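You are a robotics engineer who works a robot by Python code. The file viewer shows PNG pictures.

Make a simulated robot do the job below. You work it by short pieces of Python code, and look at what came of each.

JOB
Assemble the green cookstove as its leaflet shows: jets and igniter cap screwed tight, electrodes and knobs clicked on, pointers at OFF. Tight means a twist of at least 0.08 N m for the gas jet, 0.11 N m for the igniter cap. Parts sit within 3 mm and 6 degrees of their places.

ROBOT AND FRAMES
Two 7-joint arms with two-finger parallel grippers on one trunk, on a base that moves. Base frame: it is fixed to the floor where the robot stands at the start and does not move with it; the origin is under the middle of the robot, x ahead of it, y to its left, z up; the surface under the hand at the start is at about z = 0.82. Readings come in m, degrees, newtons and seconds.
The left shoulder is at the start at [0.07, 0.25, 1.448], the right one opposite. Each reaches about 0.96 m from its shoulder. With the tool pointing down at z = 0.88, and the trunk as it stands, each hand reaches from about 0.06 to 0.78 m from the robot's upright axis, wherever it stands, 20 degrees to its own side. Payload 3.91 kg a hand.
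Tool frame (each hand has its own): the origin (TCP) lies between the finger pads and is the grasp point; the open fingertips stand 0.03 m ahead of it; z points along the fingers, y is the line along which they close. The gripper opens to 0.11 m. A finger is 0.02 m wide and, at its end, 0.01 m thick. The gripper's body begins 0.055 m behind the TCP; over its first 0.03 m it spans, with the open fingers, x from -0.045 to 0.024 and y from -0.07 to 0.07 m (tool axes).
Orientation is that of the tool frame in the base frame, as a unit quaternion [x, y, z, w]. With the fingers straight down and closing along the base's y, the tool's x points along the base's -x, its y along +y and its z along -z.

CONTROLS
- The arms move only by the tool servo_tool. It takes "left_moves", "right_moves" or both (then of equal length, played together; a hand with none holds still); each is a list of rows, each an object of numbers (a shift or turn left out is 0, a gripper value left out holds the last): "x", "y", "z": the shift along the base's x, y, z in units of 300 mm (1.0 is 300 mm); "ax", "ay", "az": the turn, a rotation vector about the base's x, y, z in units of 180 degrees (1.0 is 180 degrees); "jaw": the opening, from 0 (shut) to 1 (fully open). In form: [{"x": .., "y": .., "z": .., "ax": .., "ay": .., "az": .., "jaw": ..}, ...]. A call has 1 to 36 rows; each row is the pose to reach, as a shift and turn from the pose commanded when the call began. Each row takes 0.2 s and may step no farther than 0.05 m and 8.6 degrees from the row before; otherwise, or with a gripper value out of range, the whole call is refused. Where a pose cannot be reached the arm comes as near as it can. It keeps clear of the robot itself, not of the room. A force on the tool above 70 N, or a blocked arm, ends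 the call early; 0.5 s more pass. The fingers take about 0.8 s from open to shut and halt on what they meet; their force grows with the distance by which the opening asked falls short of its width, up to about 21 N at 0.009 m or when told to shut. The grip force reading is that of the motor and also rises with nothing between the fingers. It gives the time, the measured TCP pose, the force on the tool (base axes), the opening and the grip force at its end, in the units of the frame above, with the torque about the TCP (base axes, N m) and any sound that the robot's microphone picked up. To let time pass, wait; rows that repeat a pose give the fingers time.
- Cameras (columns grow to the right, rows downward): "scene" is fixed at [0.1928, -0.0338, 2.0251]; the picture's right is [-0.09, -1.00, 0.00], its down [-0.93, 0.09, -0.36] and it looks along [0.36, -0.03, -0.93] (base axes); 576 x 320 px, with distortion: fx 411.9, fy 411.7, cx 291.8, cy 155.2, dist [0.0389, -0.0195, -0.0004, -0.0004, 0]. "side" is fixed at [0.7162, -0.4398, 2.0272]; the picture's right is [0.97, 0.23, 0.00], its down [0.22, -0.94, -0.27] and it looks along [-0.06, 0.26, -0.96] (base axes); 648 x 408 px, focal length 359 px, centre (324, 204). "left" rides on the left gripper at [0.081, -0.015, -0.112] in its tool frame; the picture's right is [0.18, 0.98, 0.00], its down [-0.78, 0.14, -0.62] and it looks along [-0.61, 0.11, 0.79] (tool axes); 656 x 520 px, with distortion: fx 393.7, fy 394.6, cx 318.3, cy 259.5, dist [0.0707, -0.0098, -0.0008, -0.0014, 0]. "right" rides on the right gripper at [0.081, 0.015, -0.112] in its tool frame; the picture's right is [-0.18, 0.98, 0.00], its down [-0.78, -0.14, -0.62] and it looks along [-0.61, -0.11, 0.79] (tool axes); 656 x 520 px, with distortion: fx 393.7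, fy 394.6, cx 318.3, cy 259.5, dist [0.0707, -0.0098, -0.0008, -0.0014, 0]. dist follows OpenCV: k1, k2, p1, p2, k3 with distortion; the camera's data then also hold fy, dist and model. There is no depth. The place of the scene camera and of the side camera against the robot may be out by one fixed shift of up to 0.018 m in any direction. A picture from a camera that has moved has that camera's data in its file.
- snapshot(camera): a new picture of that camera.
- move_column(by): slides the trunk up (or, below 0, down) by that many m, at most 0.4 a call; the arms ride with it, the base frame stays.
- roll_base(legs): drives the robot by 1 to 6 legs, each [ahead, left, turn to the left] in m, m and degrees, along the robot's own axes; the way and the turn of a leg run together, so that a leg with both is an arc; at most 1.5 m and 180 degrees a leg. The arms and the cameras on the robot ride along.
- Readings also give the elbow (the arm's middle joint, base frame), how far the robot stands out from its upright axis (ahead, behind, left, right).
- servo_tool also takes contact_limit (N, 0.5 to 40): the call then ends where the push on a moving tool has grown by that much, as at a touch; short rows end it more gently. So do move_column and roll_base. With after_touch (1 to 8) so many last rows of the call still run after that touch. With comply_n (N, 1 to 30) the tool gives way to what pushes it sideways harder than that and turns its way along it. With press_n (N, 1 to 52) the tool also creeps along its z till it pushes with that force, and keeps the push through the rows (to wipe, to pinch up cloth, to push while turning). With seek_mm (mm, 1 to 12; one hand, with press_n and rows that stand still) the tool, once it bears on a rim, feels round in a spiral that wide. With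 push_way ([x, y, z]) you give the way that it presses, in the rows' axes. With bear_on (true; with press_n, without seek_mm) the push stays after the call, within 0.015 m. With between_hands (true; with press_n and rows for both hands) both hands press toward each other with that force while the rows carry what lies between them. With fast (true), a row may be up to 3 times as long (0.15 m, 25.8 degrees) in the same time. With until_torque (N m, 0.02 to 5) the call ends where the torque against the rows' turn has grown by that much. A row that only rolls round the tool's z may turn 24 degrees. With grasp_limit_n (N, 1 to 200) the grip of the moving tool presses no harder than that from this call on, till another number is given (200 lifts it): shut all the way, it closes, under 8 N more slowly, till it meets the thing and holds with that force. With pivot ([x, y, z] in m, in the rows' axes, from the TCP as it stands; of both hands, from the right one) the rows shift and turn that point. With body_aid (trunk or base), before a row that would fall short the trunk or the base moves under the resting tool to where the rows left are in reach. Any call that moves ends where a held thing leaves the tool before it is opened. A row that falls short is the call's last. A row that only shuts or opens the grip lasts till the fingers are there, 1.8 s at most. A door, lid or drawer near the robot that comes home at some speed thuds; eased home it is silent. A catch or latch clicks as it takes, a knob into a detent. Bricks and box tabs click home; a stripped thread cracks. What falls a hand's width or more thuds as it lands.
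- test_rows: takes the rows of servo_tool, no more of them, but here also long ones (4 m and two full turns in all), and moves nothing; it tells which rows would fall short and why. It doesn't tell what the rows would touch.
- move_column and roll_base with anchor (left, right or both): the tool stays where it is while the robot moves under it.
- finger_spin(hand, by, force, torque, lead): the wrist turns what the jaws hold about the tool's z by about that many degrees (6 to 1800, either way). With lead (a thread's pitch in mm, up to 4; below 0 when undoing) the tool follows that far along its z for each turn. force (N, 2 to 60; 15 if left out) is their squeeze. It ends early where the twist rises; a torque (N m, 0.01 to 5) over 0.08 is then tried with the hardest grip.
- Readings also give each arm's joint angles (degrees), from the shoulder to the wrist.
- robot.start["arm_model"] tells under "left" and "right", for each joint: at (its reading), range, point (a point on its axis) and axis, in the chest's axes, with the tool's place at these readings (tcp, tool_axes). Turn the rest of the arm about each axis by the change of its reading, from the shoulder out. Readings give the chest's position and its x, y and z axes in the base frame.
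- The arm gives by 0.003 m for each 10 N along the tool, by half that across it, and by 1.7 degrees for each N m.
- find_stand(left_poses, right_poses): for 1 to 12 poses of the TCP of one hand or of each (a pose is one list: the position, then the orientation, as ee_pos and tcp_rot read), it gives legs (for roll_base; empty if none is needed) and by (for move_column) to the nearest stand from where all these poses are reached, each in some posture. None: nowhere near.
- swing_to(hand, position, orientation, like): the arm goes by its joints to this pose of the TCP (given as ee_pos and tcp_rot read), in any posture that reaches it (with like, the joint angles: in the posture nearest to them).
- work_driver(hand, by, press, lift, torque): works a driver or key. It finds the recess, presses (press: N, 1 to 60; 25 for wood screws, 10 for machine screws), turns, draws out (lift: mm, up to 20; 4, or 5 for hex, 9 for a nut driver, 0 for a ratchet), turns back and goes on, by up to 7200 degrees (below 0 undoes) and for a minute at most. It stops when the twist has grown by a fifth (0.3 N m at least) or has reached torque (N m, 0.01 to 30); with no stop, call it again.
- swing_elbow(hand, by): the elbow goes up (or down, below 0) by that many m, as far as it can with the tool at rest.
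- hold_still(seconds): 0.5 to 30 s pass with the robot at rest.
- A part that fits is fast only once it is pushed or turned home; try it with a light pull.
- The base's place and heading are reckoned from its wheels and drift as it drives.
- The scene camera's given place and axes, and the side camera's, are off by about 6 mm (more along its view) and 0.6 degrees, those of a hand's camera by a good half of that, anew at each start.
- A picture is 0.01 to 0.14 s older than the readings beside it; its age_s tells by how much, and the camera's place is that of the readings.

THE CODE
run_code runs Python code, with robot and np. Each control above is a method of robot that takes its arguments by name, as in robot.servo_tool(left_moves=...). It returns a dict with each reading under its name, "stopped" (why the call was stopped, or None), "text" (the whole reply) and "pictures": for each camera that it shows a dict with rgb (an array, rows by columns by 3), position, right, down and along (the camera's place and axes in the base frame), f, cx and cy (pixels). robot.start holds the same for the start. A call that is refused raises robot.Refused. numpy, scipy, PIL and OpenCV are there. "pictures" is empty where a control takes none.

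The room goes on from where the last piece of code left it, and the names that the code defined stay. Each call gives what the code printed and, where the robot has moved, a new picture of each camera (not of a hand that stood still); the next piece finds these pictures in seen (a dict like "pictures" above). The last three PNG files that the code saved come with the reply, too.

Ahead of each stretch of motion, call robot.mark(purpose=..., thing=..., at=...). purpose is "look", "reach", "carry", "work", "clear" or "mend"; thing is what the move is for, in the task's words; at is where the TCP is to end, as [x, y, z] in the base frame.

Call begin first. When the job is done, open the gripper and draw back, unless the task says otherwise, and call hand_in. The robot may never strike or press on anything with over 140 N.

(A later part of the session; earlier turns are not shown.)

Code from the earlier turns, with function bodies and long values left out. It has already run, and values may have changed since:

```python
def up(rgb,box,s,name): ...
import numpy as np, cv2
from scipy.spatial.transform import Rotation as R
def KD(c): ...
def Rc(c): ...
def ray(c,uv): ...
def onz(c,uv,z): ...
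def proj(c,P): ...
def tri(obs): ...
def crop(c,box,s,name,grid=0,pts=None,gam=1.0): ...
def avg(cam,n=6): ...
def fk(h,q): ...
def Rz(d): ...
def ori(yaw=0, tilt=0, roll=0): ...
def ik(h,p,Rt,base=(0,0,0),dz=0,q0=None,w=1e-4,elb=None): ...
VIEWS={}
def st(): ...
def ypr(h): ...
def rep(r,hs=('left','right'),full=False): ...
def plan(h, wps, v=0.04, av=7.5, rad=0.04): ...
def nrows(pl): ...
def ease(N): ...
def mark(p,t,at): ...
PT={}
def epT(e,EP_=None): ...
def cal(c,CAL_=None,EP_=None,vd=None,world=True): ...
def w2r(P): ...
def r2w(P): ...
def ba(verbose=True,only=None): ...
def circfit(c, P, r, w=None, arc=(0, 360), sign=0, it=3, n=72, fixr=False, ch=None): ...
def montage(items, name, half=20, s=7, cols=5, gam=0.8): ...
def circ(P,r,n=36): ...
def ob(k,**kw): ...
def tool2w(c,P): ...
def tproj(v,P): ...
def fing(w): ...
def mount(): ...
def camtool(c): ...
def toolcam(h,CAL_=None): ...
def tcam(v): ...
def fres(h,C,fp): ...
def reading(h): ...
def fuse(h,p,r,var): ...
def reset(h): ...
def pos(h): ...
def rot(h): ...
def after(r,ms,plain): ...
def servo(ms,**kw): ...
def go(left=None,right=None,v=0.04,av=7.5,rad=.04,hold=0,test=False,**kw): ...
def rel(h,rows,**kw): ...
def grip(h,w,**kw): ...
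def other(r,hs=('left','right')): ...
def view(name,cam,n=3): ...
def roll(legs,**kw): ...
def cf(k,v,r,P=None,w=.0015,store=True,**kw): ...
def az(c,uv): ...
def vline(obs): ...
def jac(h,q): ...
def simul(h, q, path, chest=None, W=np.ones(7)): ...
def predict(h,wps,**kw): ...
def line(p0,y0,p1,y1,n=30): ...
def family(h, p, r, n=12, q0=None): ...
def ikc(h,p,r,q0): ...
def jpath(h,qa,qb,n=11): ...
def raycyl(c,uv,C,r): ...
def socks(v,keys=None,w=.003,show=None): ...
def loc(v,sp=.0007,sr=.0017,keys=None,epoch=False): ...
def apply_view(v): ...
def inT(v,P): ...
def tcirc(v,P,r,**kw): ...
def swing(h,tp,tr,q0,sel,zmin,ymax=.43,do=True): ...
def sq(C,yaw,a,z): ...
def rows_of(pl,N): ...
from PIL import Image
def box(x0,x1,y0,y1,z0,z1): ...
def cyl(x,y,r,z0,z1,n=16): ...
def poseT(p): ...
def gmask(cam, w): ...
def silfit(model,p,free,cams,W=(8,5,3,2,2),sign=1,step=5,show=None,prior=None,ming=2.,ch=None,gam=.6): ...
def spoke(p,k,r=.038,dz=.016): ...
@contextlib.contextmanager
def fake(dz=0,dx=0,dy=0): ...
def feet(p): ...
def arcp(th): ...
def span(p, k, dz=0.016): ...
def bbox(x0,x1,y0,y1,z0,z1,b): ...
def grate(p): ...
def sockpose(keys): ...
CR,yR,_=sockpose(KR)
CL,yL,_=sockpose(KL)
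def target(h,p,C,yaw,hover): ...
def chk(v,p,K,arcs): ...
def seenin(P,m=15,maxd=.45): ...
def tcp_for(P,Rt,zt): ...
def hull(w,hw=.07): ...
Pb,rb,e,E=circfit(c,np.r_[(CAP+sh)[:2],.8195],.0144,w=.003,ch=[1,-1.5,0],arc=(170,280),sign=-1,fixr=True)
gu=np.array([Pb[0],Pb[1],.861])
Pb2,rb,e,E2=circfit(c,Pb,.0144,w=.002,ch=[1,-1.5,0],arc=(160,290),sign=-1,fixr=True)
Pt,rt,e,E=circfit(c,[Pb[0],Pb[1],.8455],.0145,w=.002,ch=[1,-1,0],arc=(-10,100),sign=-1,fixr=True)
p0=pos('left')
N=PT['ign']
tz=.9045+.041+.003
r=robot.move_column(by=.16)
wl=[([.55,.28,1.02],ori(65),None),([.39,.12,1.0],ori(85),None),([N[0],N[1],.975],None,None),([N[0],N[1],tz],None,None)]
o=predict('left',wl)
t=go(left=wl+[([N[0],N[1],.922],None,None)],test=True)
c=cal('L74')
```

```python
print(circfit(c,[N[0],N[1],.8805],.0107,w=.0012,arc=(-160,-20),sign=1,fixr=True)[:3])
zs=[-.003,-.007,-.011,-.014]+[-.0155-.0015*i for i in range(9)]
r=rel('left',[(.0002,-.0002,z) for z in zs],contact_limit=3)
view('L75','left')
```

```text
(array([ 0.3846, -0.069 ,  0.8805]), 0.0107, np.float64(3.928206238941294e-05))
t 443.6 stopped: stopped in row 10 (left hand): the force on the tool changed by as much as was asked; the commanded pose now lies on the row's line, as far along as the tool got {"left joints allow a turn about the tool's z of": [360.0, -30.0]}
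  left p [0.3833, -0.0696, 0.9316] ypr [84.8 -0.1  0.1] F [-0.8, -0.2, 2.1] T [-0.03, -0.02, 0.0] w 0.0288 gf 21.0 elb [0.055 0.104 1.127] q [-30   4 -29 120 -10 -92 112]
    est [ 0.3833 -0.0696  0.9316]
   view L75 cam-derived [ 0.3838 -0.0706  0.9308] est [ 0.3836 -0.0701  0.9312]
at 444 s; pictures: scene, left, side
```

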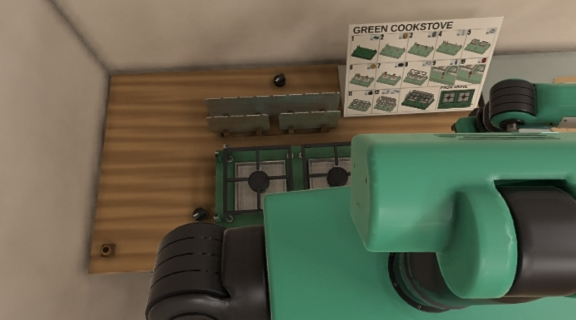

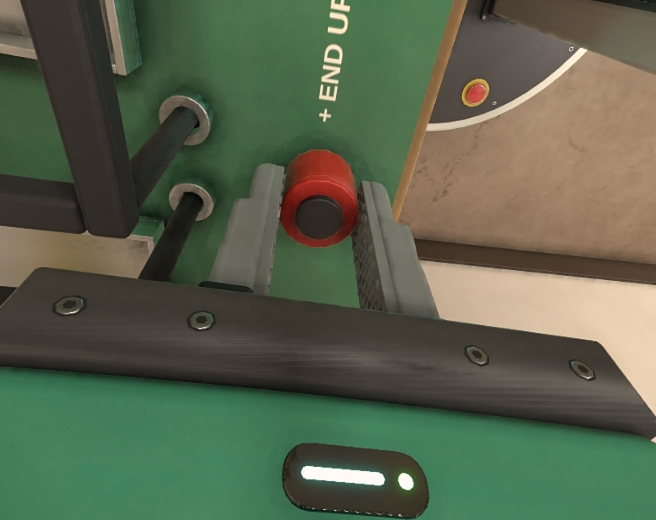

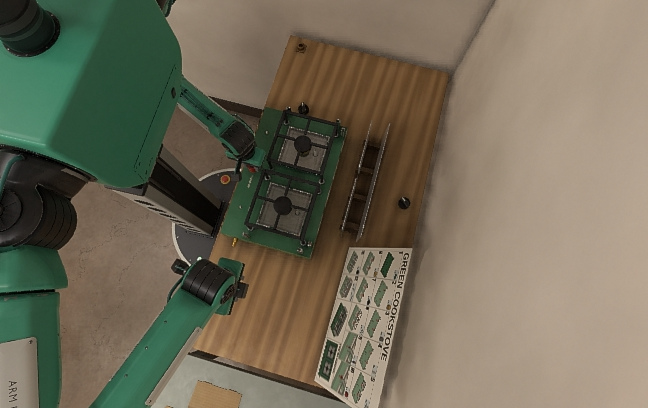

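```python
def plus(v):
    c=cal(v); u=proj(c,PLUS) if 'PLUS' in globals() else np.array([324.,100.])
    x0,y0=int(round(u[0])),int(round(u[1])); I=c['rgb'][y0-9:y0+10,x0-9:x0+10,0]; I=np.clip(I-np.median(I)-20,0,None)
    yy,xx=np.mgrid[y0-9:y0+10,x0-9:x0+10]; return onz(c,((I*xx).sum()/I.sum(),(I*yy).sum()/I.sum()),.8803)
PLUS=plus('L74')
for v in('L67','L69','L74','L75'):
    c=cal(v); print(v,'plus',plus(v),[np.round(circfit(c,PT[k],.0095,w=.002,arc=arc,sign=-1,fixr=True)[0]-PT[k],4)[:2] for k,arc in(('sFM1',(-210,-20)),('sFM2',(-210,-30)))],'tcp',VIEWS[v]['tp'])
print(circfit(cal('L69'),[N[0],N[1]-.001,.8805],.0107,w=.0012,arc=(-160,-20),sign=1,fixr=True)[:3])
print(circfit(cal('L67'),[N[0],N[1],.8805],.0107,w=.0012,arc=(-160,-20),sign=1,fixr=True)[:3])
c=cal('L75'); print(circfit(c,[.3836,-.0701,.9312-.0146],.0145,w=.002,ch=[1,-1,0],arc=(30,150),sign=-1,fixr=True)[:3])
```

```text
L67 plus [ 0.3833 -0.0946  0.8803] [array([-0.0002,  0.    ]), array([-0.0003,  0.0002])] tcp [ 0.3844 -0.0732  0.9628]
L69 plus [ 0.3833 -0.095   0.8803] [array([-0.0002, -0.0003]), array([-0.0002, -0.    ])] tcp [ 0.3838 -0.0736  0.9251]
L74 plus [ 0.3837 -0.0944  0.8803] [array([-0.    ,  0.0002]), array([-0.    ,  0.0003])] tcp [ 0.3846 -0.0694  0.9498]
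L75 plus [ 0.3832 -0.0951  0.8803] [array([-0.0005, -0.0005]), array([-0.0004, -0.0004])] tcp [ 0.3836 -0.0701  0.9312]
(array([ 0.3844, -0.0695,  0.8805]), 0.0107, np.float64(4.2969058108880895e-05))
(array([ 0.3843, -0.0691,  0.8805]), 0.0107, np.float64(3.7543232641738464e-05))
(array([ 0.3835, -0.0702,  0.9166]), 0.0145, np.float64(4.515094007723902e-05))
at 444 s; pictures: none, as the robot has not moved
```

```python
mark('work','igniter cap',[N[0],N[1],.923])
r=rel('left',[(.0007,.0006,0)]*4,press_n=4)
view('L76','left'); c=cal('L76')
nk=plus('L76')+[.001,.0255,0]; print('neck',nk,'cap',circfit(c,pos('left')-[0,0,.0146],.0145,w=.002,ch=[1,-1,0],arc=(30,150),sign=-1,fixr=True)[0])
print(robot.test_rows(left_moves=[dict(az=-15*i/180,z=-.004/.3) for i in range(1,19)])['text'])
```

```text
t 444.6 stopped: None {"left joints allow a turn about the tool's z of": [360.0, -30.0]}
  left p [0.3834, -0.0701, 0.9315] ypr [84.9 -0.2  0.2] F [-0.9, -0.6, 4.4] T [0.09, 0.04, 0.02] w 0.0288 gf 20.7 elb [0.057 0.102 1.128] q [-30   4 -29 120 -10 -92 112]
    {'left_mean force': [-1.09, -0.55, 4.02]}
    est [ 0.3834 -0.0701  0.9315]
   view L76 cam-derived [ 0.3844 -0.0708  0.931 ] est [ 0.3839 -0.0705  0.9313]
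neck [ 0.3839 -0.07    0.8803] cap [ 0.3838 -0.0705  0.9167]
every row is in reach
at 445 s; pictures: scene, side
```

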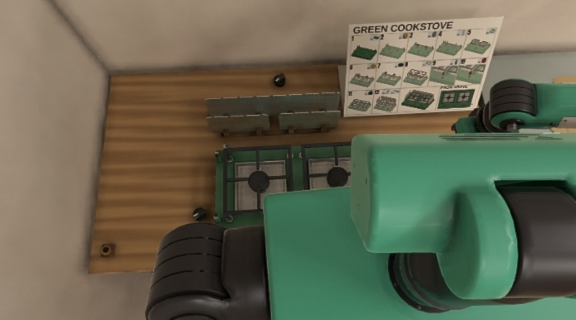

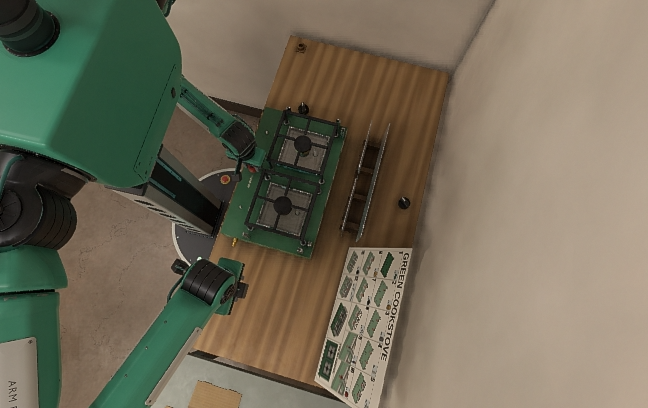

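```python
z0=pos('left')[2]
r=rel('left',[(0,0,0,-15*i) for i in range(1,19)],press_n=4,until_torque=0.08)
print('dz',pos('left')[2]-z0)
view('L77','left')
```

```text
t 448.6 stopped: None {"left joints allow a turn about the tool's z of": [120.0, -300.0]}
  left p [0.3848, -0.0689, 0.9234] ypr [174.6   0.    0.1] F [-0.5, 1.3, 2.8] T [-0.07, -0.08, 0.05] w 0.0288 gf 21.1 elb [0.426 0.291 1.202] q [  34   34 -105  119   26  -79  -87]
    est [ 0.3848 -0.0689  0.9234]
dz -0.00786604649973166
   view L77 cam-derived [ 0.3839 -0.0685  0.9236] est [ 0.3844 -0.0687  0.9235]
at 449 s; pictures: scene, left, side
```

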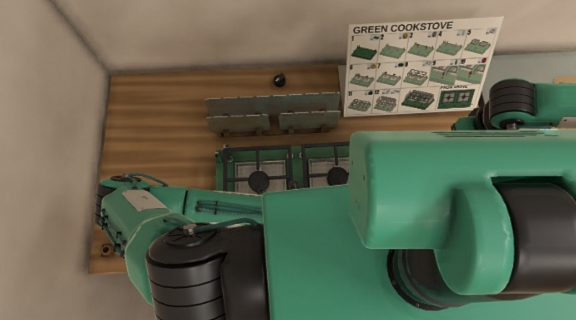

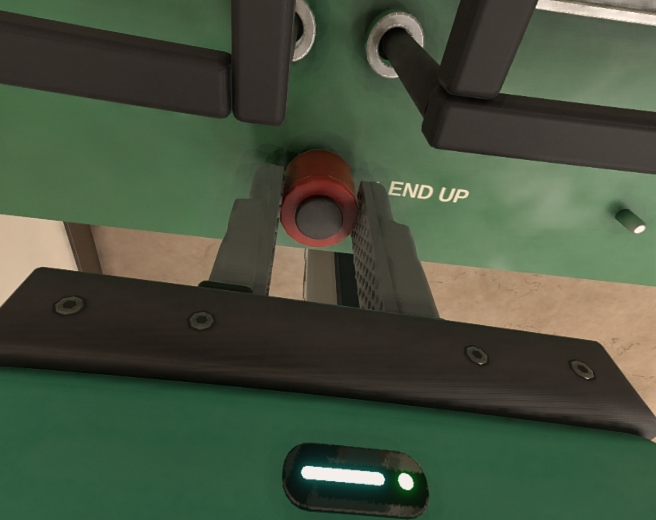

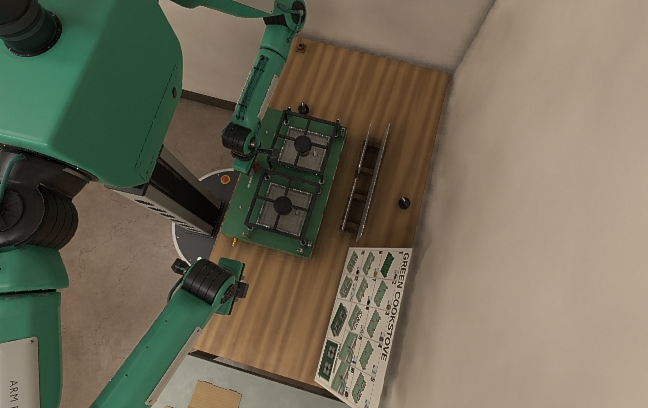

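```python
r=robot.finger_spin(hand='left',by=900,force=15,torque=0.16,lead=2)
other(r,['left']); print(r['text'][-900:])
view('L78','left')
```

```text
t 504.1 stopped: None {'fingers rolled': 900.0, 'strokes': 7}
  left p [0.3843, -0.0702, 0.9198] ypr [173.8  -0.7  -1. ] F [0.2, -0.1, 0.4] T [0.0, 0.01, -0.01] w 0.045 gf 0.1 elb [0.435 0.284 1.204] q [  36   33 -106  118   27  -79  -87]
    {'left_mean force': [0.08, -0.1, -0.57]}
.054, -0.006, -0.009]
left_force: [0.2, -0.1, 0.4]
left_mean force: [0.08, -0.1, -0.57]
left_ft_torque: [0.0, 0.01, -0.01]
left_grip_width: 0.045
left_grip_force: 0.1
left_joint angles: [35.9, 32.8, -106.5, 118.0, 27.1, -79.4, -86.9]
left_elbow: [0.4348, 0.2839, 1.2039]
right_ee_pos: [0.5013, -0.4496, 1.1603]
right_tcp_rot: [0.001, 1.0, 0.0, 0.001]
right_force: [0.3, 0.0, 0.3]
right_mean force: [-0.16, 0.2, -0.26]
right_ft_torque: [-0.01, -0.01, 0.01]
right_grip_width: 0.0399
right_grip_force: 0.1
right_joint angles: [79.3, 70.7, -108.5, 141.5, -115.5, 75.5, -104.9]
right_elbow: [0.387, -0.7876, 1.4518]
trunk travel left (down, up): [-0.921, 0.019]
robot x, y, heading: [0.1729, -0.1712, 0.5]
stands out: [0.379, 0.29, 0.526, 0.693]
chest position: [0.1701, -0.1705, 1.4842]
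chest axes: [[1.0, 0.0051, -0.0024], [-0.0051, 1.0, 0.0008], [0.0024, -0.0007, 1.0]]
fingers rolled: 900.0
strokes: 7
   view L78 cam-derived [ 0.3861 -0.0701  0.9185] est [ 0.3852 -0.0702  0.9192]
at 504 s; pictures: scene, left, side
```

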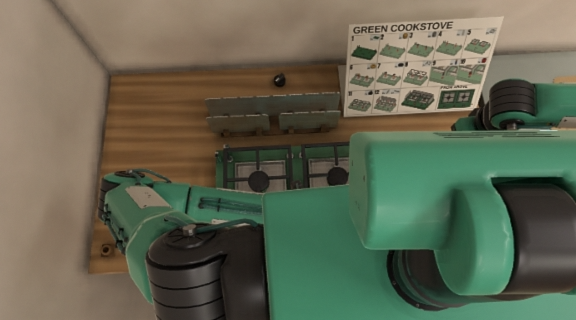

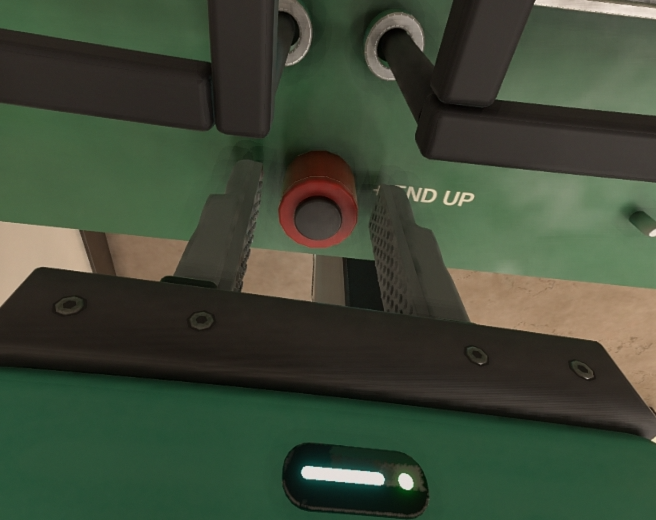

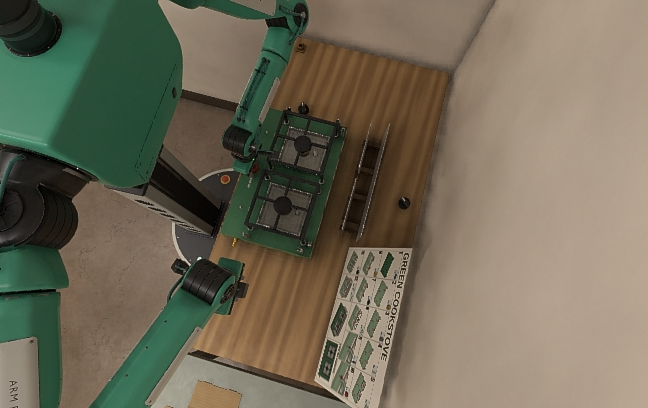

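```python
for v in('L77','L78'):
    c=cal(v); print(v,'socks',[np.round(circfit(c,PT[k],.0095,w=.002,arc=arc,sign=-1,fixr=True)[0]-PT[k],4)[:2] for k,arc in(('sFM1',(-90,120)),)])
    for z in(.904,.906,.908,.910):
        print(z,circfit(c,[N[0],N[1],z],.0145,w=.003,ch=[1,-1,0],arc=(110,250),sign=-1)[:3])
    for z in(.880,.882,.884): print(' bottom',z,circfit(c,[N[0],N[1],z],.0144,w=.003,ch=[1,-1,0],arc=(-60,60),sign=-1,fixr=True)[0])
ims=[crop(cal(v),(260,120,390,260),5,None,gam=.6,pts=proj(cal(v),np.vstack([circ([N[0],N[1],z],.0144) for z in(.8805,.907)]))) for v in('L77','L78')]
Image.fromarray(np.hstack(ims)).save('a.png')
```

```text
L77 socks [array([-0.0005, -0.    ])]
0.904 (array([ 0.3816, -0.0691,  0.904 ]), np.float64(0.015173606015682186), np.float64(5.03682036455096e-05))
0.906 (array([ 0.3828, -0.0689,  0.906 ]), np.float64(0.014949367850073557), np.float64(4.99012039560081e-05))
0.908 (array([ 0.3841, -0.0688,  0.908 ]), np.float64(0.014725986246965667), np.float64(5.739417998112863e-05))
0.91 (array([ 0.3853, -0.0687,  0.91  ]), np.float64(0.014481431082741528), np.float64(5.212275762705391e-05))
 bottom 0.88 [ 0.3836 -0.0689  0.88  ]
 bottom 0.882 [ 0.3844 -0.0688  0.882 ]
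 bottom 0.884 [ 0.3852 -0.0687  0.884 ]
L78 socks [array([ 0.0003, -0.0005])]
0.904 (array([ 0.3846, -0.0697,  0.904 ]), np.float64(0.014761917160510512), np.float64(5.7005726985631146e-05))
0.906 (array([ 0.3858, -0.0696,  0.906 ]), np.float64(0.014533841554418569), np.float64(5.7040118851762155e-05))
0.908 (array([ 0.3871, -0.0695,  0.908 ]), np.float64(0.014293934197897153), np.float64(5.845734041354071e-05))
0.91 (array([ 0.3884, -0.0695,  0.91  ]), np.float64(0.014067562110172356), np.float64(6.874722141914959e-05))
 bottom 0.88 [ 0.3857 -0.0696  0.88  ]
 bottom 0.882 [ 0.3865 -0.0696  0.882 ]
 bottom 0.884 [ 0.3874 -0.0694  0.884 ]
at 504 s; pictures: a.png
```

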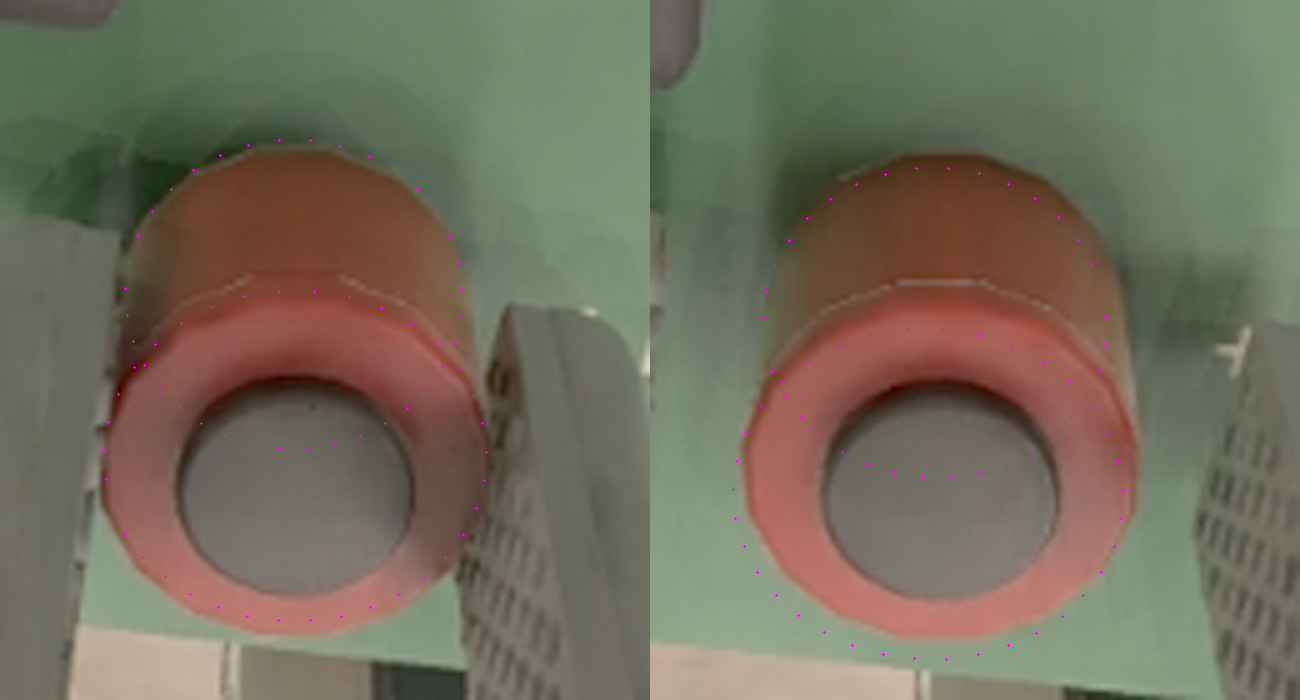

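```python
r=robot.finger_spin(hand='left',by=540,force=15,torque=0.16,lead=1.5)
other(r,['left']); print(r['text'][-400:])
view('L79','left'); c=cal('L79')
for z in(.902,.904,.906,.908): print(z,circfit(c,[N[0],N[1],z],.0145,w=.003,ch=[1,-1,0],arc=(ypr('left')[0]-70,ypr('left')[0]+70),sign=-1)[:3])
```

```text
t 515.8 stopped: the twist at the wrist rose to the torque asked for {'fingers rolled': 21.0, 'strokes': 2}
  left p [0.3847, -0.0703, 0.9199] ypr [138.7  -1.4  -0.6] F [-0.2, -0.2, 0.3] T [-0.03, 0.03, 0.01] w 0.045 gf 0.1 elb [0.478 0.266 1.224] q [  45   30 -117  118   30  -75 -114]
    {'left_mean force': [-0.07, -0.02, 0.4]}
5.5, -104.9]
right_elbow: [0.387, -0.7876, 1.4518]
trunk travel left (down, up): [-0.921, 0.019]
robot x, y, heading: [0.1729, -0.1712, 0.5]
stands out: [0.399, 0.29, 0.511, 0.694]
chest position: [0.1704, -0.1706, 1.4842]
chest axes: [[1.0, 0.0051, -0.0025], [-0.0051, 1.0, 0.0008], [0.0025, -0.0008, 1.0]]
fingers rolled: 21.0
strokes: 2
stopped: the twist at the wrist rose to the torque asked for
   view L79 cam-derived [ 0.3854 -0.0711  0.9199] est [ 0.3851 -0.0707  0.9199]
0.902 (array([ 0.3828, -0.0689,  0.902 ]), np.float64(0.01503717739839279), np.float64(5.5486879830556925e-05))
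0.904 (array([ 0.3839, -0.0695,  0.904 ]), np.float64(0.014784393561740697), np.float64(8.000378762388054e-05))
0.906 (array([ 0.385 , -0.0702,  0.906 ]), np.float64(0.014551176411504234), np.float64(6.24292402509035e-05))
0.908 (array([ 0.3861, -0.0709,  0.908 ]), np.float64(0.014322549646978112), np.float64(6.059047644032568e-05))
at 516 s; pictures: scene, left, side
```

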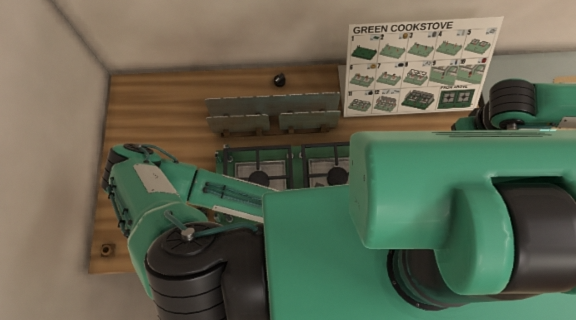

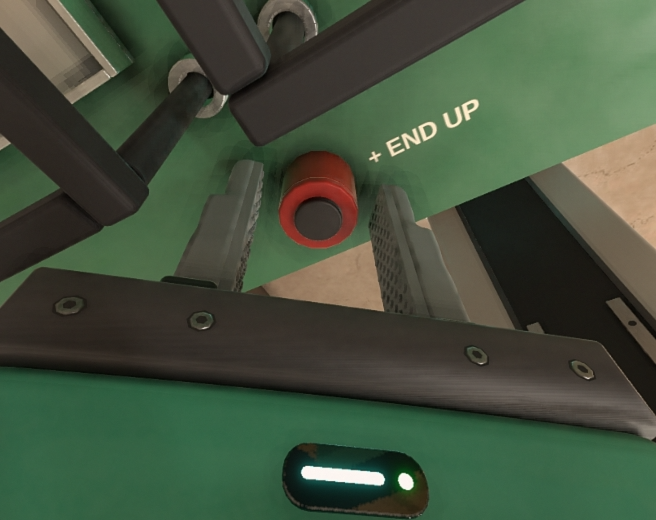

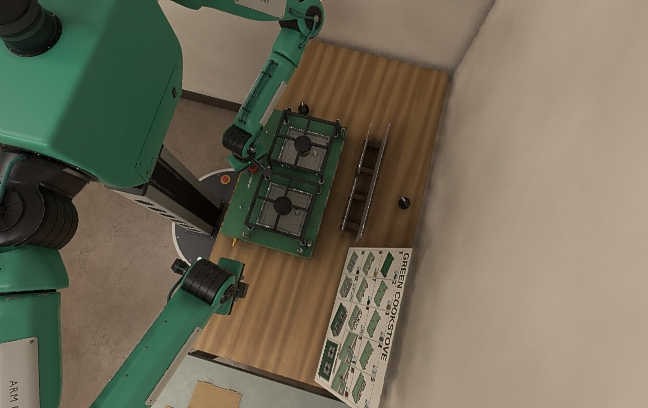

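```python
PT['stemR']=np.array([.379,-.205,.891])
its=[]
for k in('stemL','stemR'):
    L=seenin(PT[k],m=8); print(k,[(round(d,2),v) for d,v,u in L]); its+=[(k+v,v,u) for d,v,u in L[:4]]
montage(its,'a.png',half=24,s=7,cols=4,gam=.6)
its=[]
for k in('knobAw','knobBw'):
    L=seenin(PT[k],m=20); print(k,PT[k],[(round(d,2),v) for d,v,u in L]); its+=[(k+v,v,u) for d,v,u in L[:4]]
montage(its,'b.png',half=60,s=3,cols=4,gam=.6)
crop(VIEWS['R6'],(495,90,640,200),9,'c.png')
```

```text
stemL [(np.float64(0.13), 'L36'), (np.float64(0.16), 'L34'), (np.float64(0.16), 'L35'), (np.float64(0.17), 'L33'), (np.float64(0.2), 'L5'), (np.float64(0.21), 'L21'), (np.float64(0.21), 'L20')]
stemR [(np.float64(0.17), 'L78'), (np.float64(0.17), 'L77'), (np.float64(0.21), 'L17'), (np.float64(0.31), 'R0')]
knobAw [0.4758 0.224  0.8478] [(np.float64(0.14), 'L4'), (np.float64(0.14), 'L31'), (np.float64(0.18), 'L32'), (np.float64(0.19), 'L3'), (np.float64(0.28), 'L21'), (np.float64(0.28), 'L30')]
knobBw [ 0.896  -0.0439  0.8487] [(np.float64(0.41), 'L1')]
at 516 s; pictures: a.png, b.png, c.png
```

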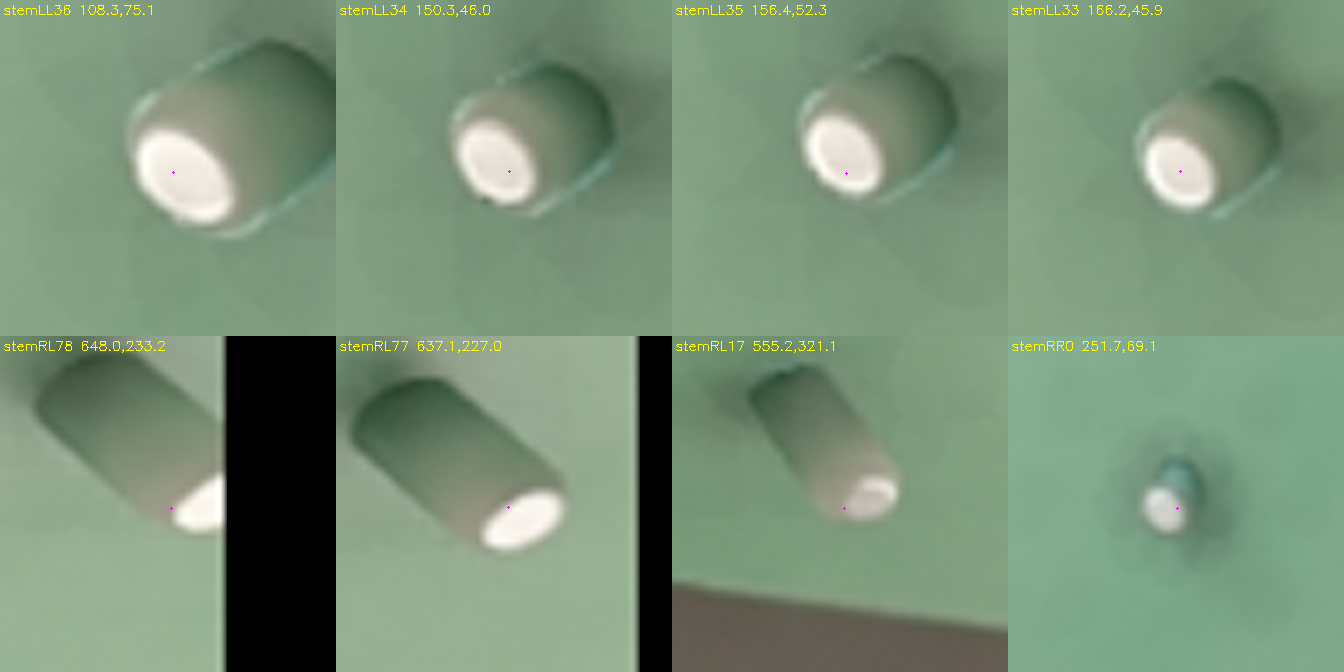

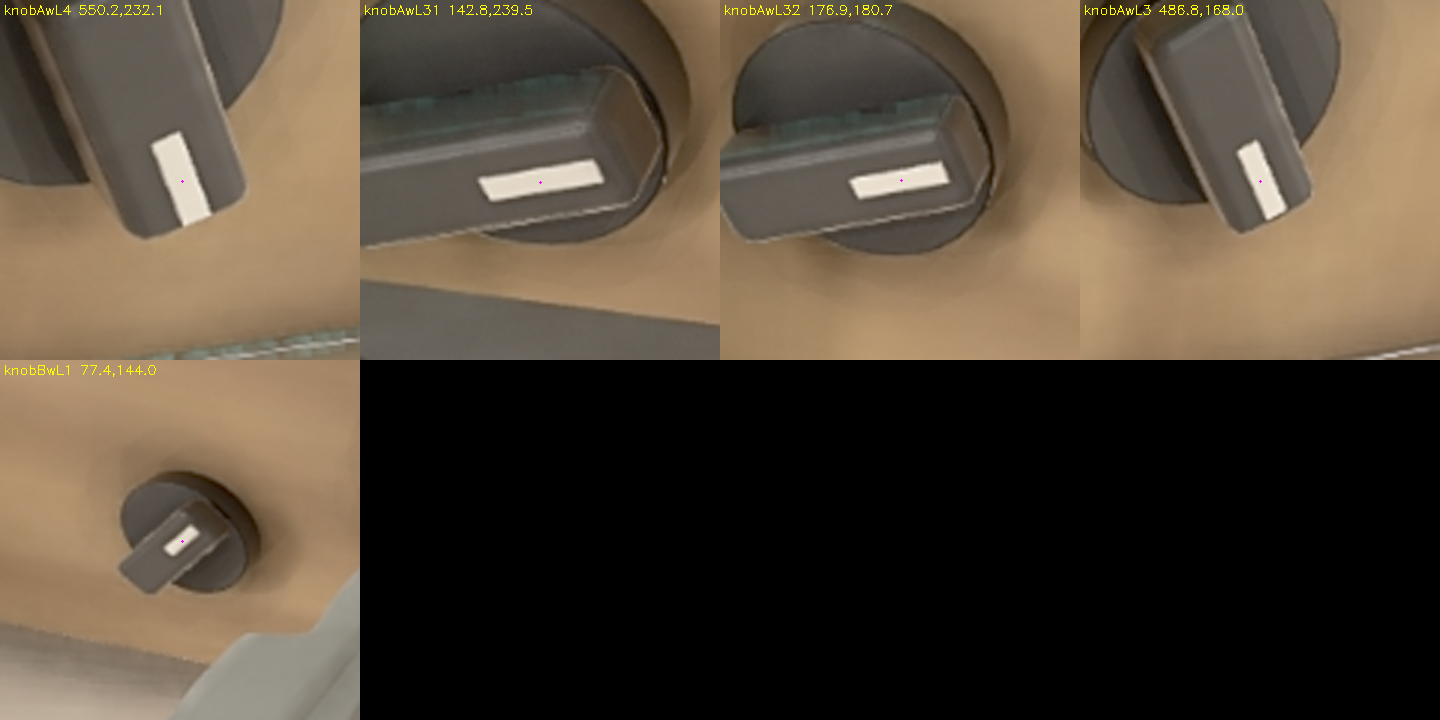

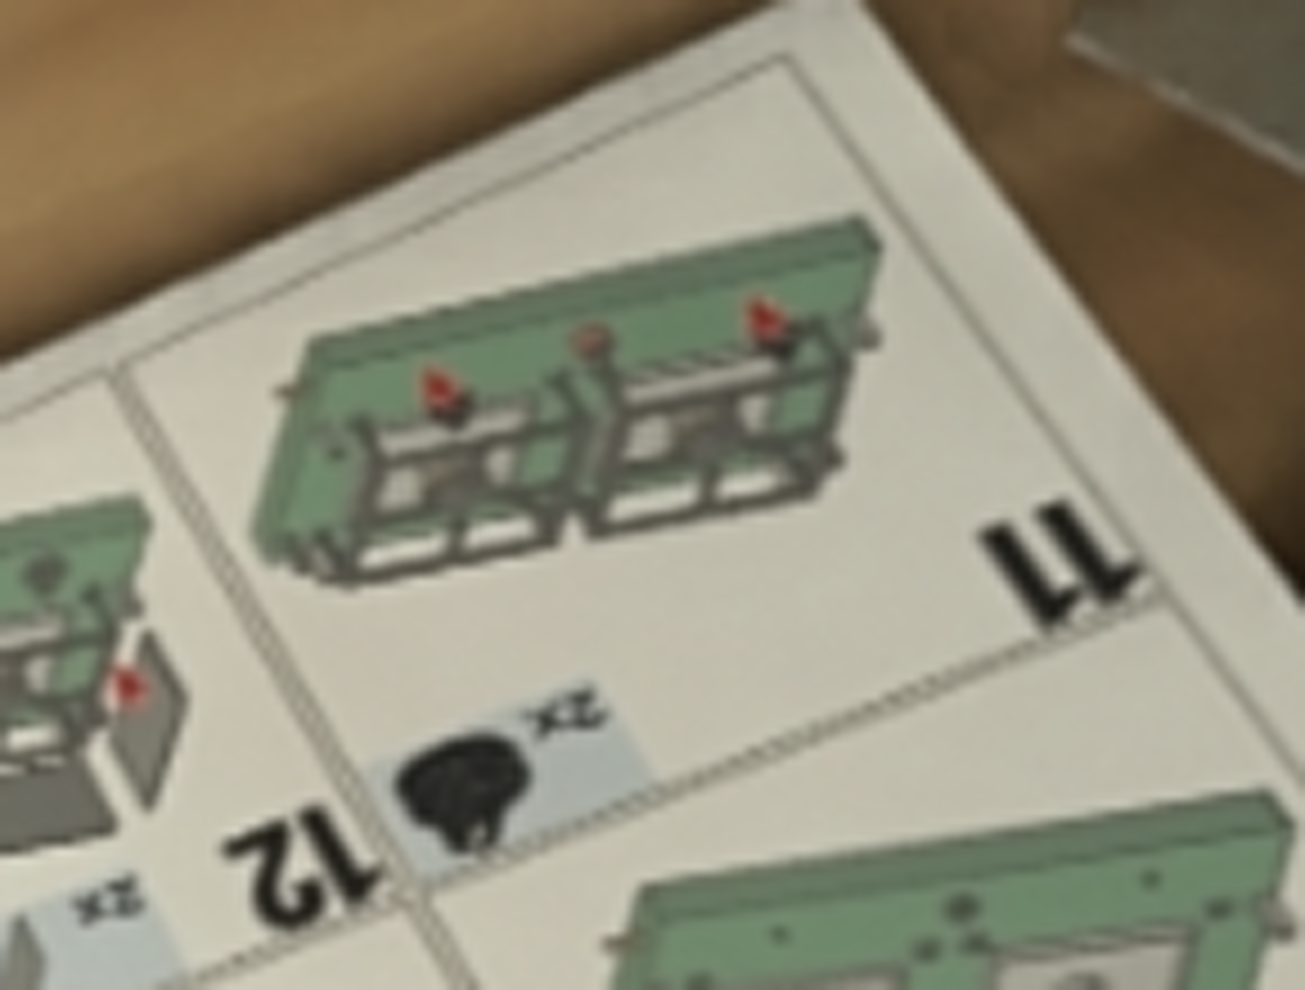

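```python
def blob(v,P,half=9,thr=.55):
    c=cal(v); u=proj(c,P)
    for it_ in range(3):
        x0,y0=int(round(u[0])),int(round(u[1])); I=np.pad(c['rgb'][...,0],20,mode='edge')[y0-half+20:y0+half+21,x0-half+20:x0+half+21]
        lo=np.percentile(I,25); Wt=np.clip((I-lo)/(I.max()-lo)-thr+.1,0,.2)
        yy,xx=np.mgrid[y0-half:y0+half+1,x0-half:x0+half+1]; u=np.array([(Wt*xx).sum(),(Wt*yy).sum()])/Wt.sum()
    return u
for k,vs in(('stemR',['L77','L17','R0']),('stemL',['L36','L34','L35','L33','L5','L21','L20'])):
    O=[(cal(v),blob(v,PT[k])) for v in vs]; P,res=tri(O); print(k,P,res)
    for v,(cc,u) in zip(vs,O): print('  ',v,onz(cc,u,.8915))
def knob(p):
    r,h,l,w,H,b=p[6:12]; M,t=poseT(p)
    return [V@M.T+t for V in(cyl(0,0,r,0,h,32),bbox(-l/2,l/2,-w/2,w/2,h-.003,H,b))]
K0=np.array([0,0,.8195,0,0,0,.02,.012,.036,.013,.0285,.0015])
p=K0.copy(); p[:2]=[.482,.2155]; p[3]=125
kA=silfit(knob,p,[0,1,3],[cal(v) for v in('L32','L3','L30')],W=(14,10,6),step=2)
kA=silfit(knob,kA,[0,1,3,6,7,8,9,10],[cal(v) for v in('L32','L3','L30','L31')],W=(8,5,3,2),step=2,show='a.png')
```

```text
stemR [ 0.3785 -0.2067  0.8909] [array([ 1. , -0.8]), array([-0.6,  0.5]), array([-0.4, -0.5])]
   L77 [ 0.3784 -0.2059  0.8915]
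   L17 [ 0.3794 -0.2072  0.8915]
   R0 [ 0.3788 -0.2064  0.8915]
stemL [0.39   0.0685 0.8908] [array([-1.9, -1.2]), array([1.6, 0.7]), array([0.1, 2.2]), array([-0.1, -0.5]), array([0.2, 0.5]), array([ 0.2, -0.4]), array([ 0.1, -0.4])]
   L36 [0.3908 0.0685 0.8915]
   L34 [0.3896 0.0688 0.8915]
   L35 [0.3903 0.0694 0.8915]
   L33 [0.3902 0.0685 0.8915]
   L5 [0.3907 0.0677 0.8915]
   L21 [0.3899 0.0689 0.8915]
   L20 [0.3904 0.0685 0.8915]
fit [  0.4802   0.2149   0.8195 115.2757   0.       0.       0.02     0.012    0.036    0.013    0.0285   0.0015] n 330 med 0.78 sd [0.03 0.03 0.48]
fit [  0.4801   0.215    0.8195 116.8534   0.       0.       0.0198   0.0132   0.0386   0.013    0.0272   0.0015] n 480 med 0.22 sd [0.03 0.02 0.55 0.02 0.1  0.24 0.08 0.16]
at 516 s; pictures: a.png
```

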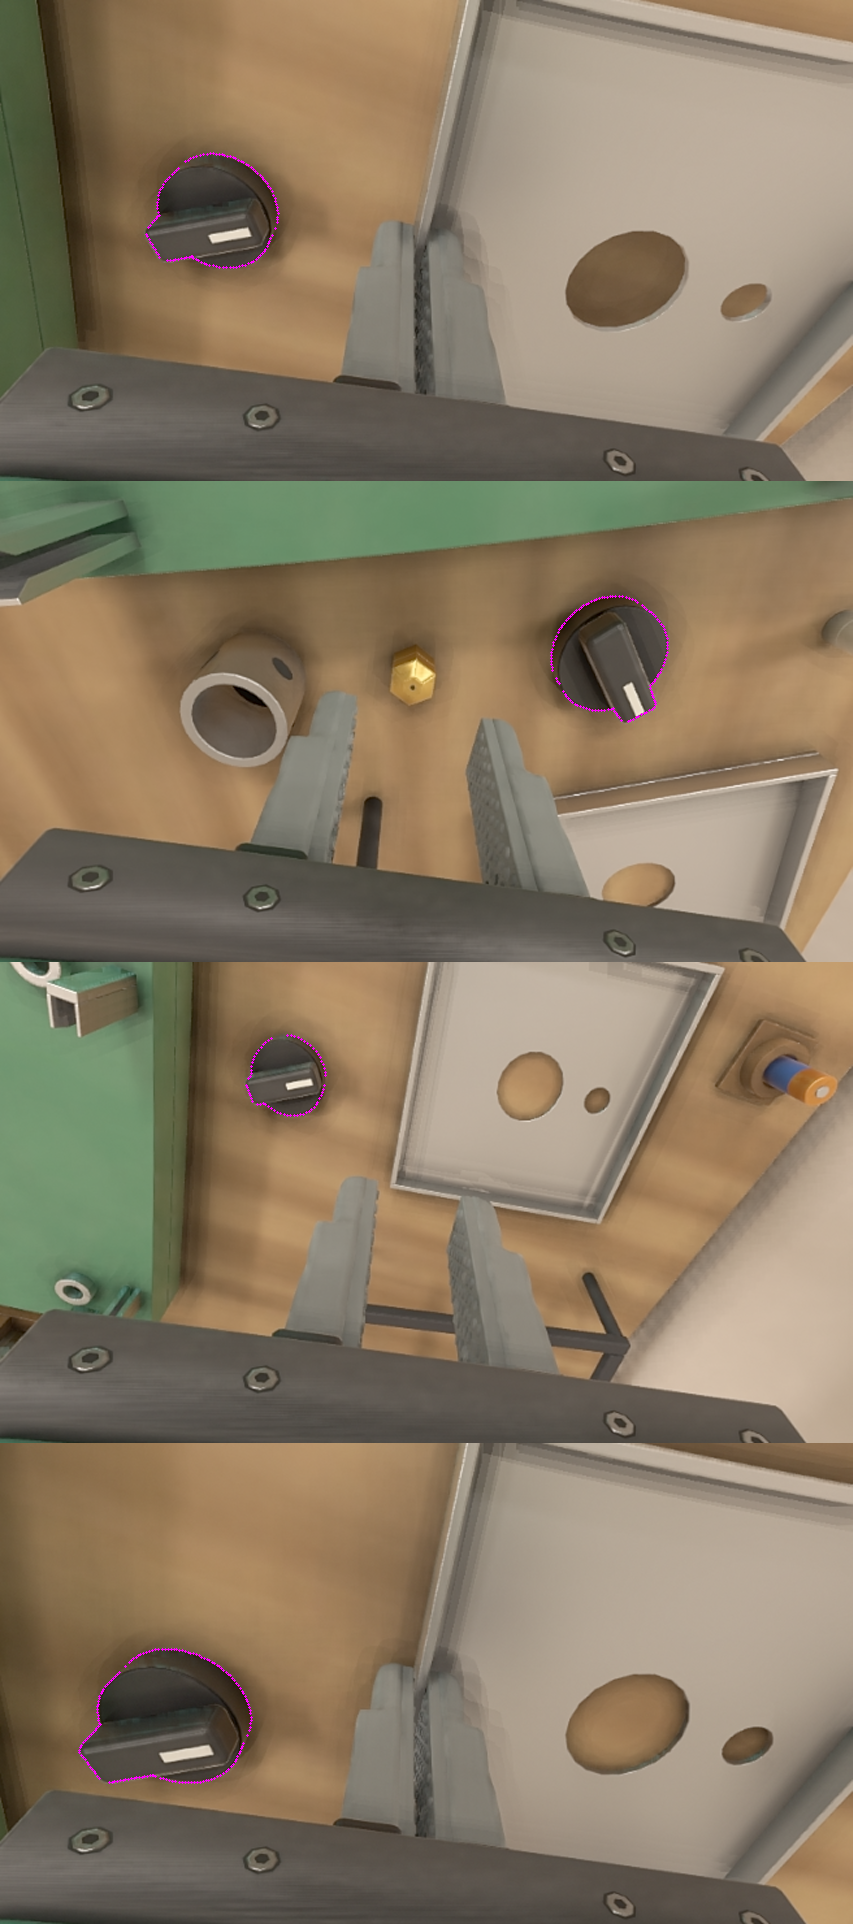

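```python
PT['stemR']=np.array([.3788,-.2065,.891]); PT['stemL']=np.array([.3902,.0685,.891])
K0[6:12]=kA[6:12]
p=K0.copy(); p[:2]=[.90,-.053]; p[3]=113
kB=silfit(knob,p,[0,1,3],[cal('L1')],W=(6,4,3,2),step=1)
d=PT['knobBw'][:2]-kB[:2]; print('B pointer',np.degrees(np.arctan2(d[1],d[0])),np.linalg.norm(d))
o=onz(cal('R0'),(260.7,103.8),.8797); d=o-PT['stemR']; print('OFF',o,np.degrees(np.arctan2(d[1],d[0])))
POST={'FLs':(.448,.153),'BLs':(.624,.145),'FRs':(.431,-.296),'BRs':(.608,-.302),'BRb':(.628,-.275),'BLb':(.643,.117)}
its=[]
for k,xy in POST.items():
    L=seenin([*xy,.93],m=12); print(k,[(round(float(d),2),v) for d,v,u in L]); it_=[(k+' '+v,v,u) for d,v,u in L[:5]]
    its+=it_+[it_[-1]]*(5-len(it_))
montage(its[:15],'a.png',half=35,s=4,cols=5,gam=.7); montage(its[15:],'b.png',half=35,s=4,cols=5,gam=.7)
```

```text
fit [  0.9035  -0.0519   0.8195 126.5895   0.       0.       0.0198   0.0132   0.0386   0.013    0.0272   0.0015] n 47 med 0.13 sd [0.15 0.16 2.16]
B pointer 133.27902094607333 0.010985944772138158
OFF [ 0.4081 -0.2074  0.8797] -1.8188586782815366
FLs [(0.19, 'L30')]
BLs [(0.2, 'L59'), (0.2, 'L23'), (0.28, 'L2'), (0.29, 'L0'), (0.3, 'L65')]
FRs [(0.2, 'L55'), (0.32, 'R0')]
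BRs [(0.18, 'L27'), (0.22, 'L29'), (0.29, 'R18'), (0.31, 'R1'), (0.31, 'R19'), (0.43, 'R0')]
BRb [(0.23, 'L29'), (0.32, 'R1'), (0.33, 'R19')]
BLb [(0.19, 'L58'), (0.22, 'L59'), (0.29, 'L2')]
at 516 s; pictures: a.png, b.png
```

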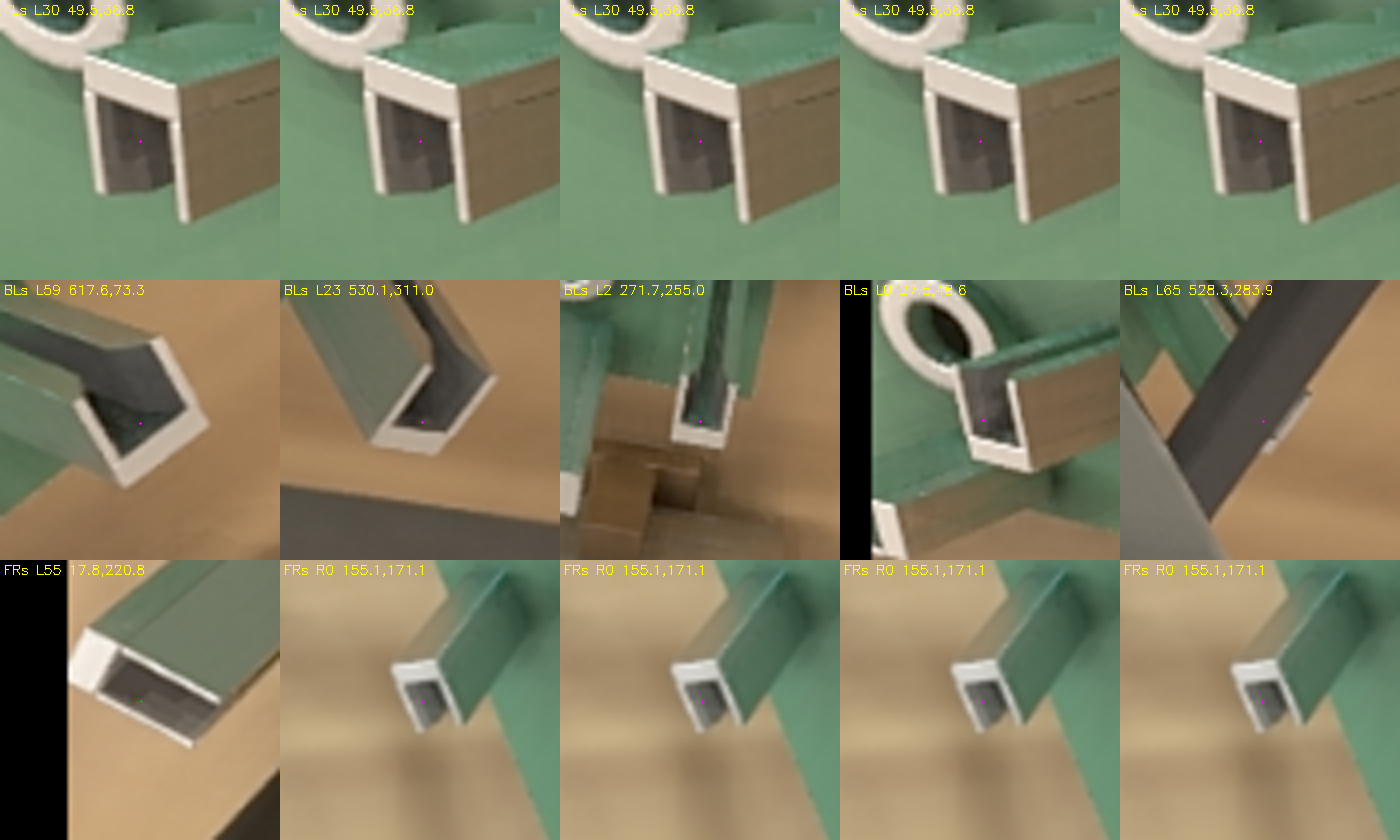

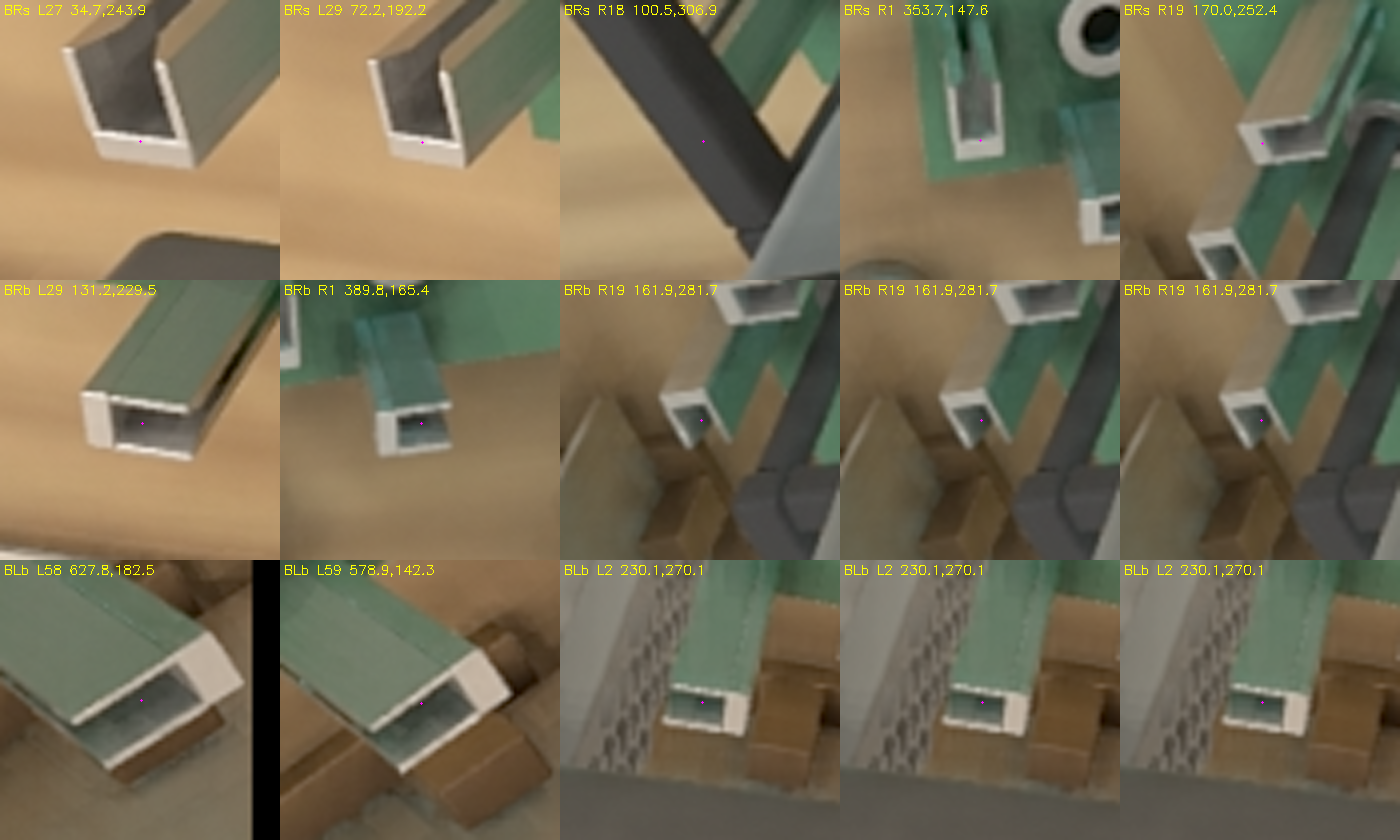

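```python
def post(p):
    L,W,te,ts=p[6:10]; M,t=poseT(p)
    return [V@M.T+t for V in(box(-te,0,-W/2,W/2,-1e-5,0),box(0,L,-W/2,-W/2+ts,-1e-5,0),box(0,L,W/2-ts,W/2,-1e-5,0))]
PV={'FLs':(['L30'],.443,.1532,-2.3),'BLs':(['L59','L23','L2','L0'],.626,.1455,177.7),'FRs':(['L55','R0'],.426,-.2955,-2.3),'BRs':(['L27','L29','R1','R19'],.6075,-.3025,177.7),'BRb':(['L29','R1','R19'],.628,-.2795,87.7),'BLb':(['L58','L59','L2'],.6435,.1225,-92.3)}
PP={}; its=[]
for k,(vs,x,y,yw) in PV.items():
    p=np.array([x,y,.93,yw,0,0,.012,.0098,.004,.001]); cs=[cal(v) for v in vs]
    p=silfit(post,p,[0,1],cs,W=(4,3,2),sign=-1,step=1.5,gam=1,ming=8,ch=[.5,0,.5])
    p=silfit(post,p,[0,1,2,6,7,8] if len(vs)>1 else [0,1,6,7,8],cs,W=(2,1.5),sign=-1,step=1.5,gam=1,ming=8,ch=[.5,0,.5]); PP[k]=p
    its+=[(k+v,v,proj(cal(v),p[:3]),proj(cal(v),np.vstack(post(p)))) for v in vs]
montage(its,'a.png',half=30,s=4,cols=6,gam=.7)
Ms=R.from_euler('z',-2.3,degrees=True); C0=(CL+CR)/2
for k,p in PP.items(): print(k,Ms.inv().apply(p[:3]-[C0[0],C0[1],0]))
```

```text
fit [ 0.4447  0.1527  0.93   -2.3     0.      0.      0.012   0.0098  0.004   0.001 ] n 100 med 0.35 sd [0.07 0.04]
fit [ 0.4445  0.1527  0.93   -2.3     0.      0.      0.0105  0.0095  0.0037  0.001 ] n 104 med 0.08 sd [0.07 0.05 2.43 0.05 0.09]
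fit [  0.6264   0.1453   0.93   177.7      0.       0.       0.012    0.0098   0.004    0.001 ] n 271 med 0.55 sd [0.07 0.03]
fit [  0.6271   0.1456   0.9293 177.7      0.       0.       0.0047   0.0095   0.0038   0.001 ] n 166 med 0.17 sd [0.1  0.04 0.1  4.81 0.06 0.11]
fit [ 0.4268 -0.2942  0.93   -2.3     0.      0.      0.012   0.0098  0.004   0.001 ] n 133 med 0.20 sd [0.06 0.05]
fit [ 0.4266 -0.2948  0.9293 -2.3     0.      0.      0.0095  0.0095  0.0037  0.001 ] n 142 med 0.14 sd [0.09 0.19 0.2  4.46 0.08 0.19]
fit [  0.6071  -0.3019   0.93   177.7      0.       0.       0.012    0.0098   0.004    0.001 ] n 271 med 0.39 sd [0.05 0.03]
fit [  0.6074  -0.3021   0.9296 177.7      0.       0.       0.0027   0.0095   0.0039   0.001 ] n 128 med 0.22 sd [ 0.15  0.13  0.18 10.77  0.12  0.1 ]
fit [ 0.6286 -0.2794  0.93   87.7     0.      0.      0.012   0.0098  0.004   0.001 ] n 173 med 0.39 sd [0.06 0.1 ]
fit [ 0.6287 -0.2796  0.9297 87.7     0.      0.      0.0116  0.0096  0.0035  0.001 ] n 82 med 0.34 sd [ 0.2   0.15  0.25 24.45  0.21  0.16]
fit [  0.6449   0.1212   0.93   -92.3      0.       0.       0.012    0.0098   0.004    0.001 ] n 226 med 0.33 sd [0.04 0.05]
fit [  0.6507   0.1224   0.9239 -92.3      0.       0.      -0.0052   0.0098   0.0039   0.001 ] n 91 med 0.25 sd [0.56 0.14 0.62 7.19 0.13 0.12]
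FLs [-0.091  0.224  0.93 ]
BLs [0.0917 0.2242 0.9293]
FRs [-0.0909 -0.2239  0.9293]
BRs [ 0.09   -0.224   0.9296]
BRb [ 0.1104 -0.2007  0.9297]
BLb [0.1163 0.2019 0.9239]
at 516 s; pictures: a.png
```

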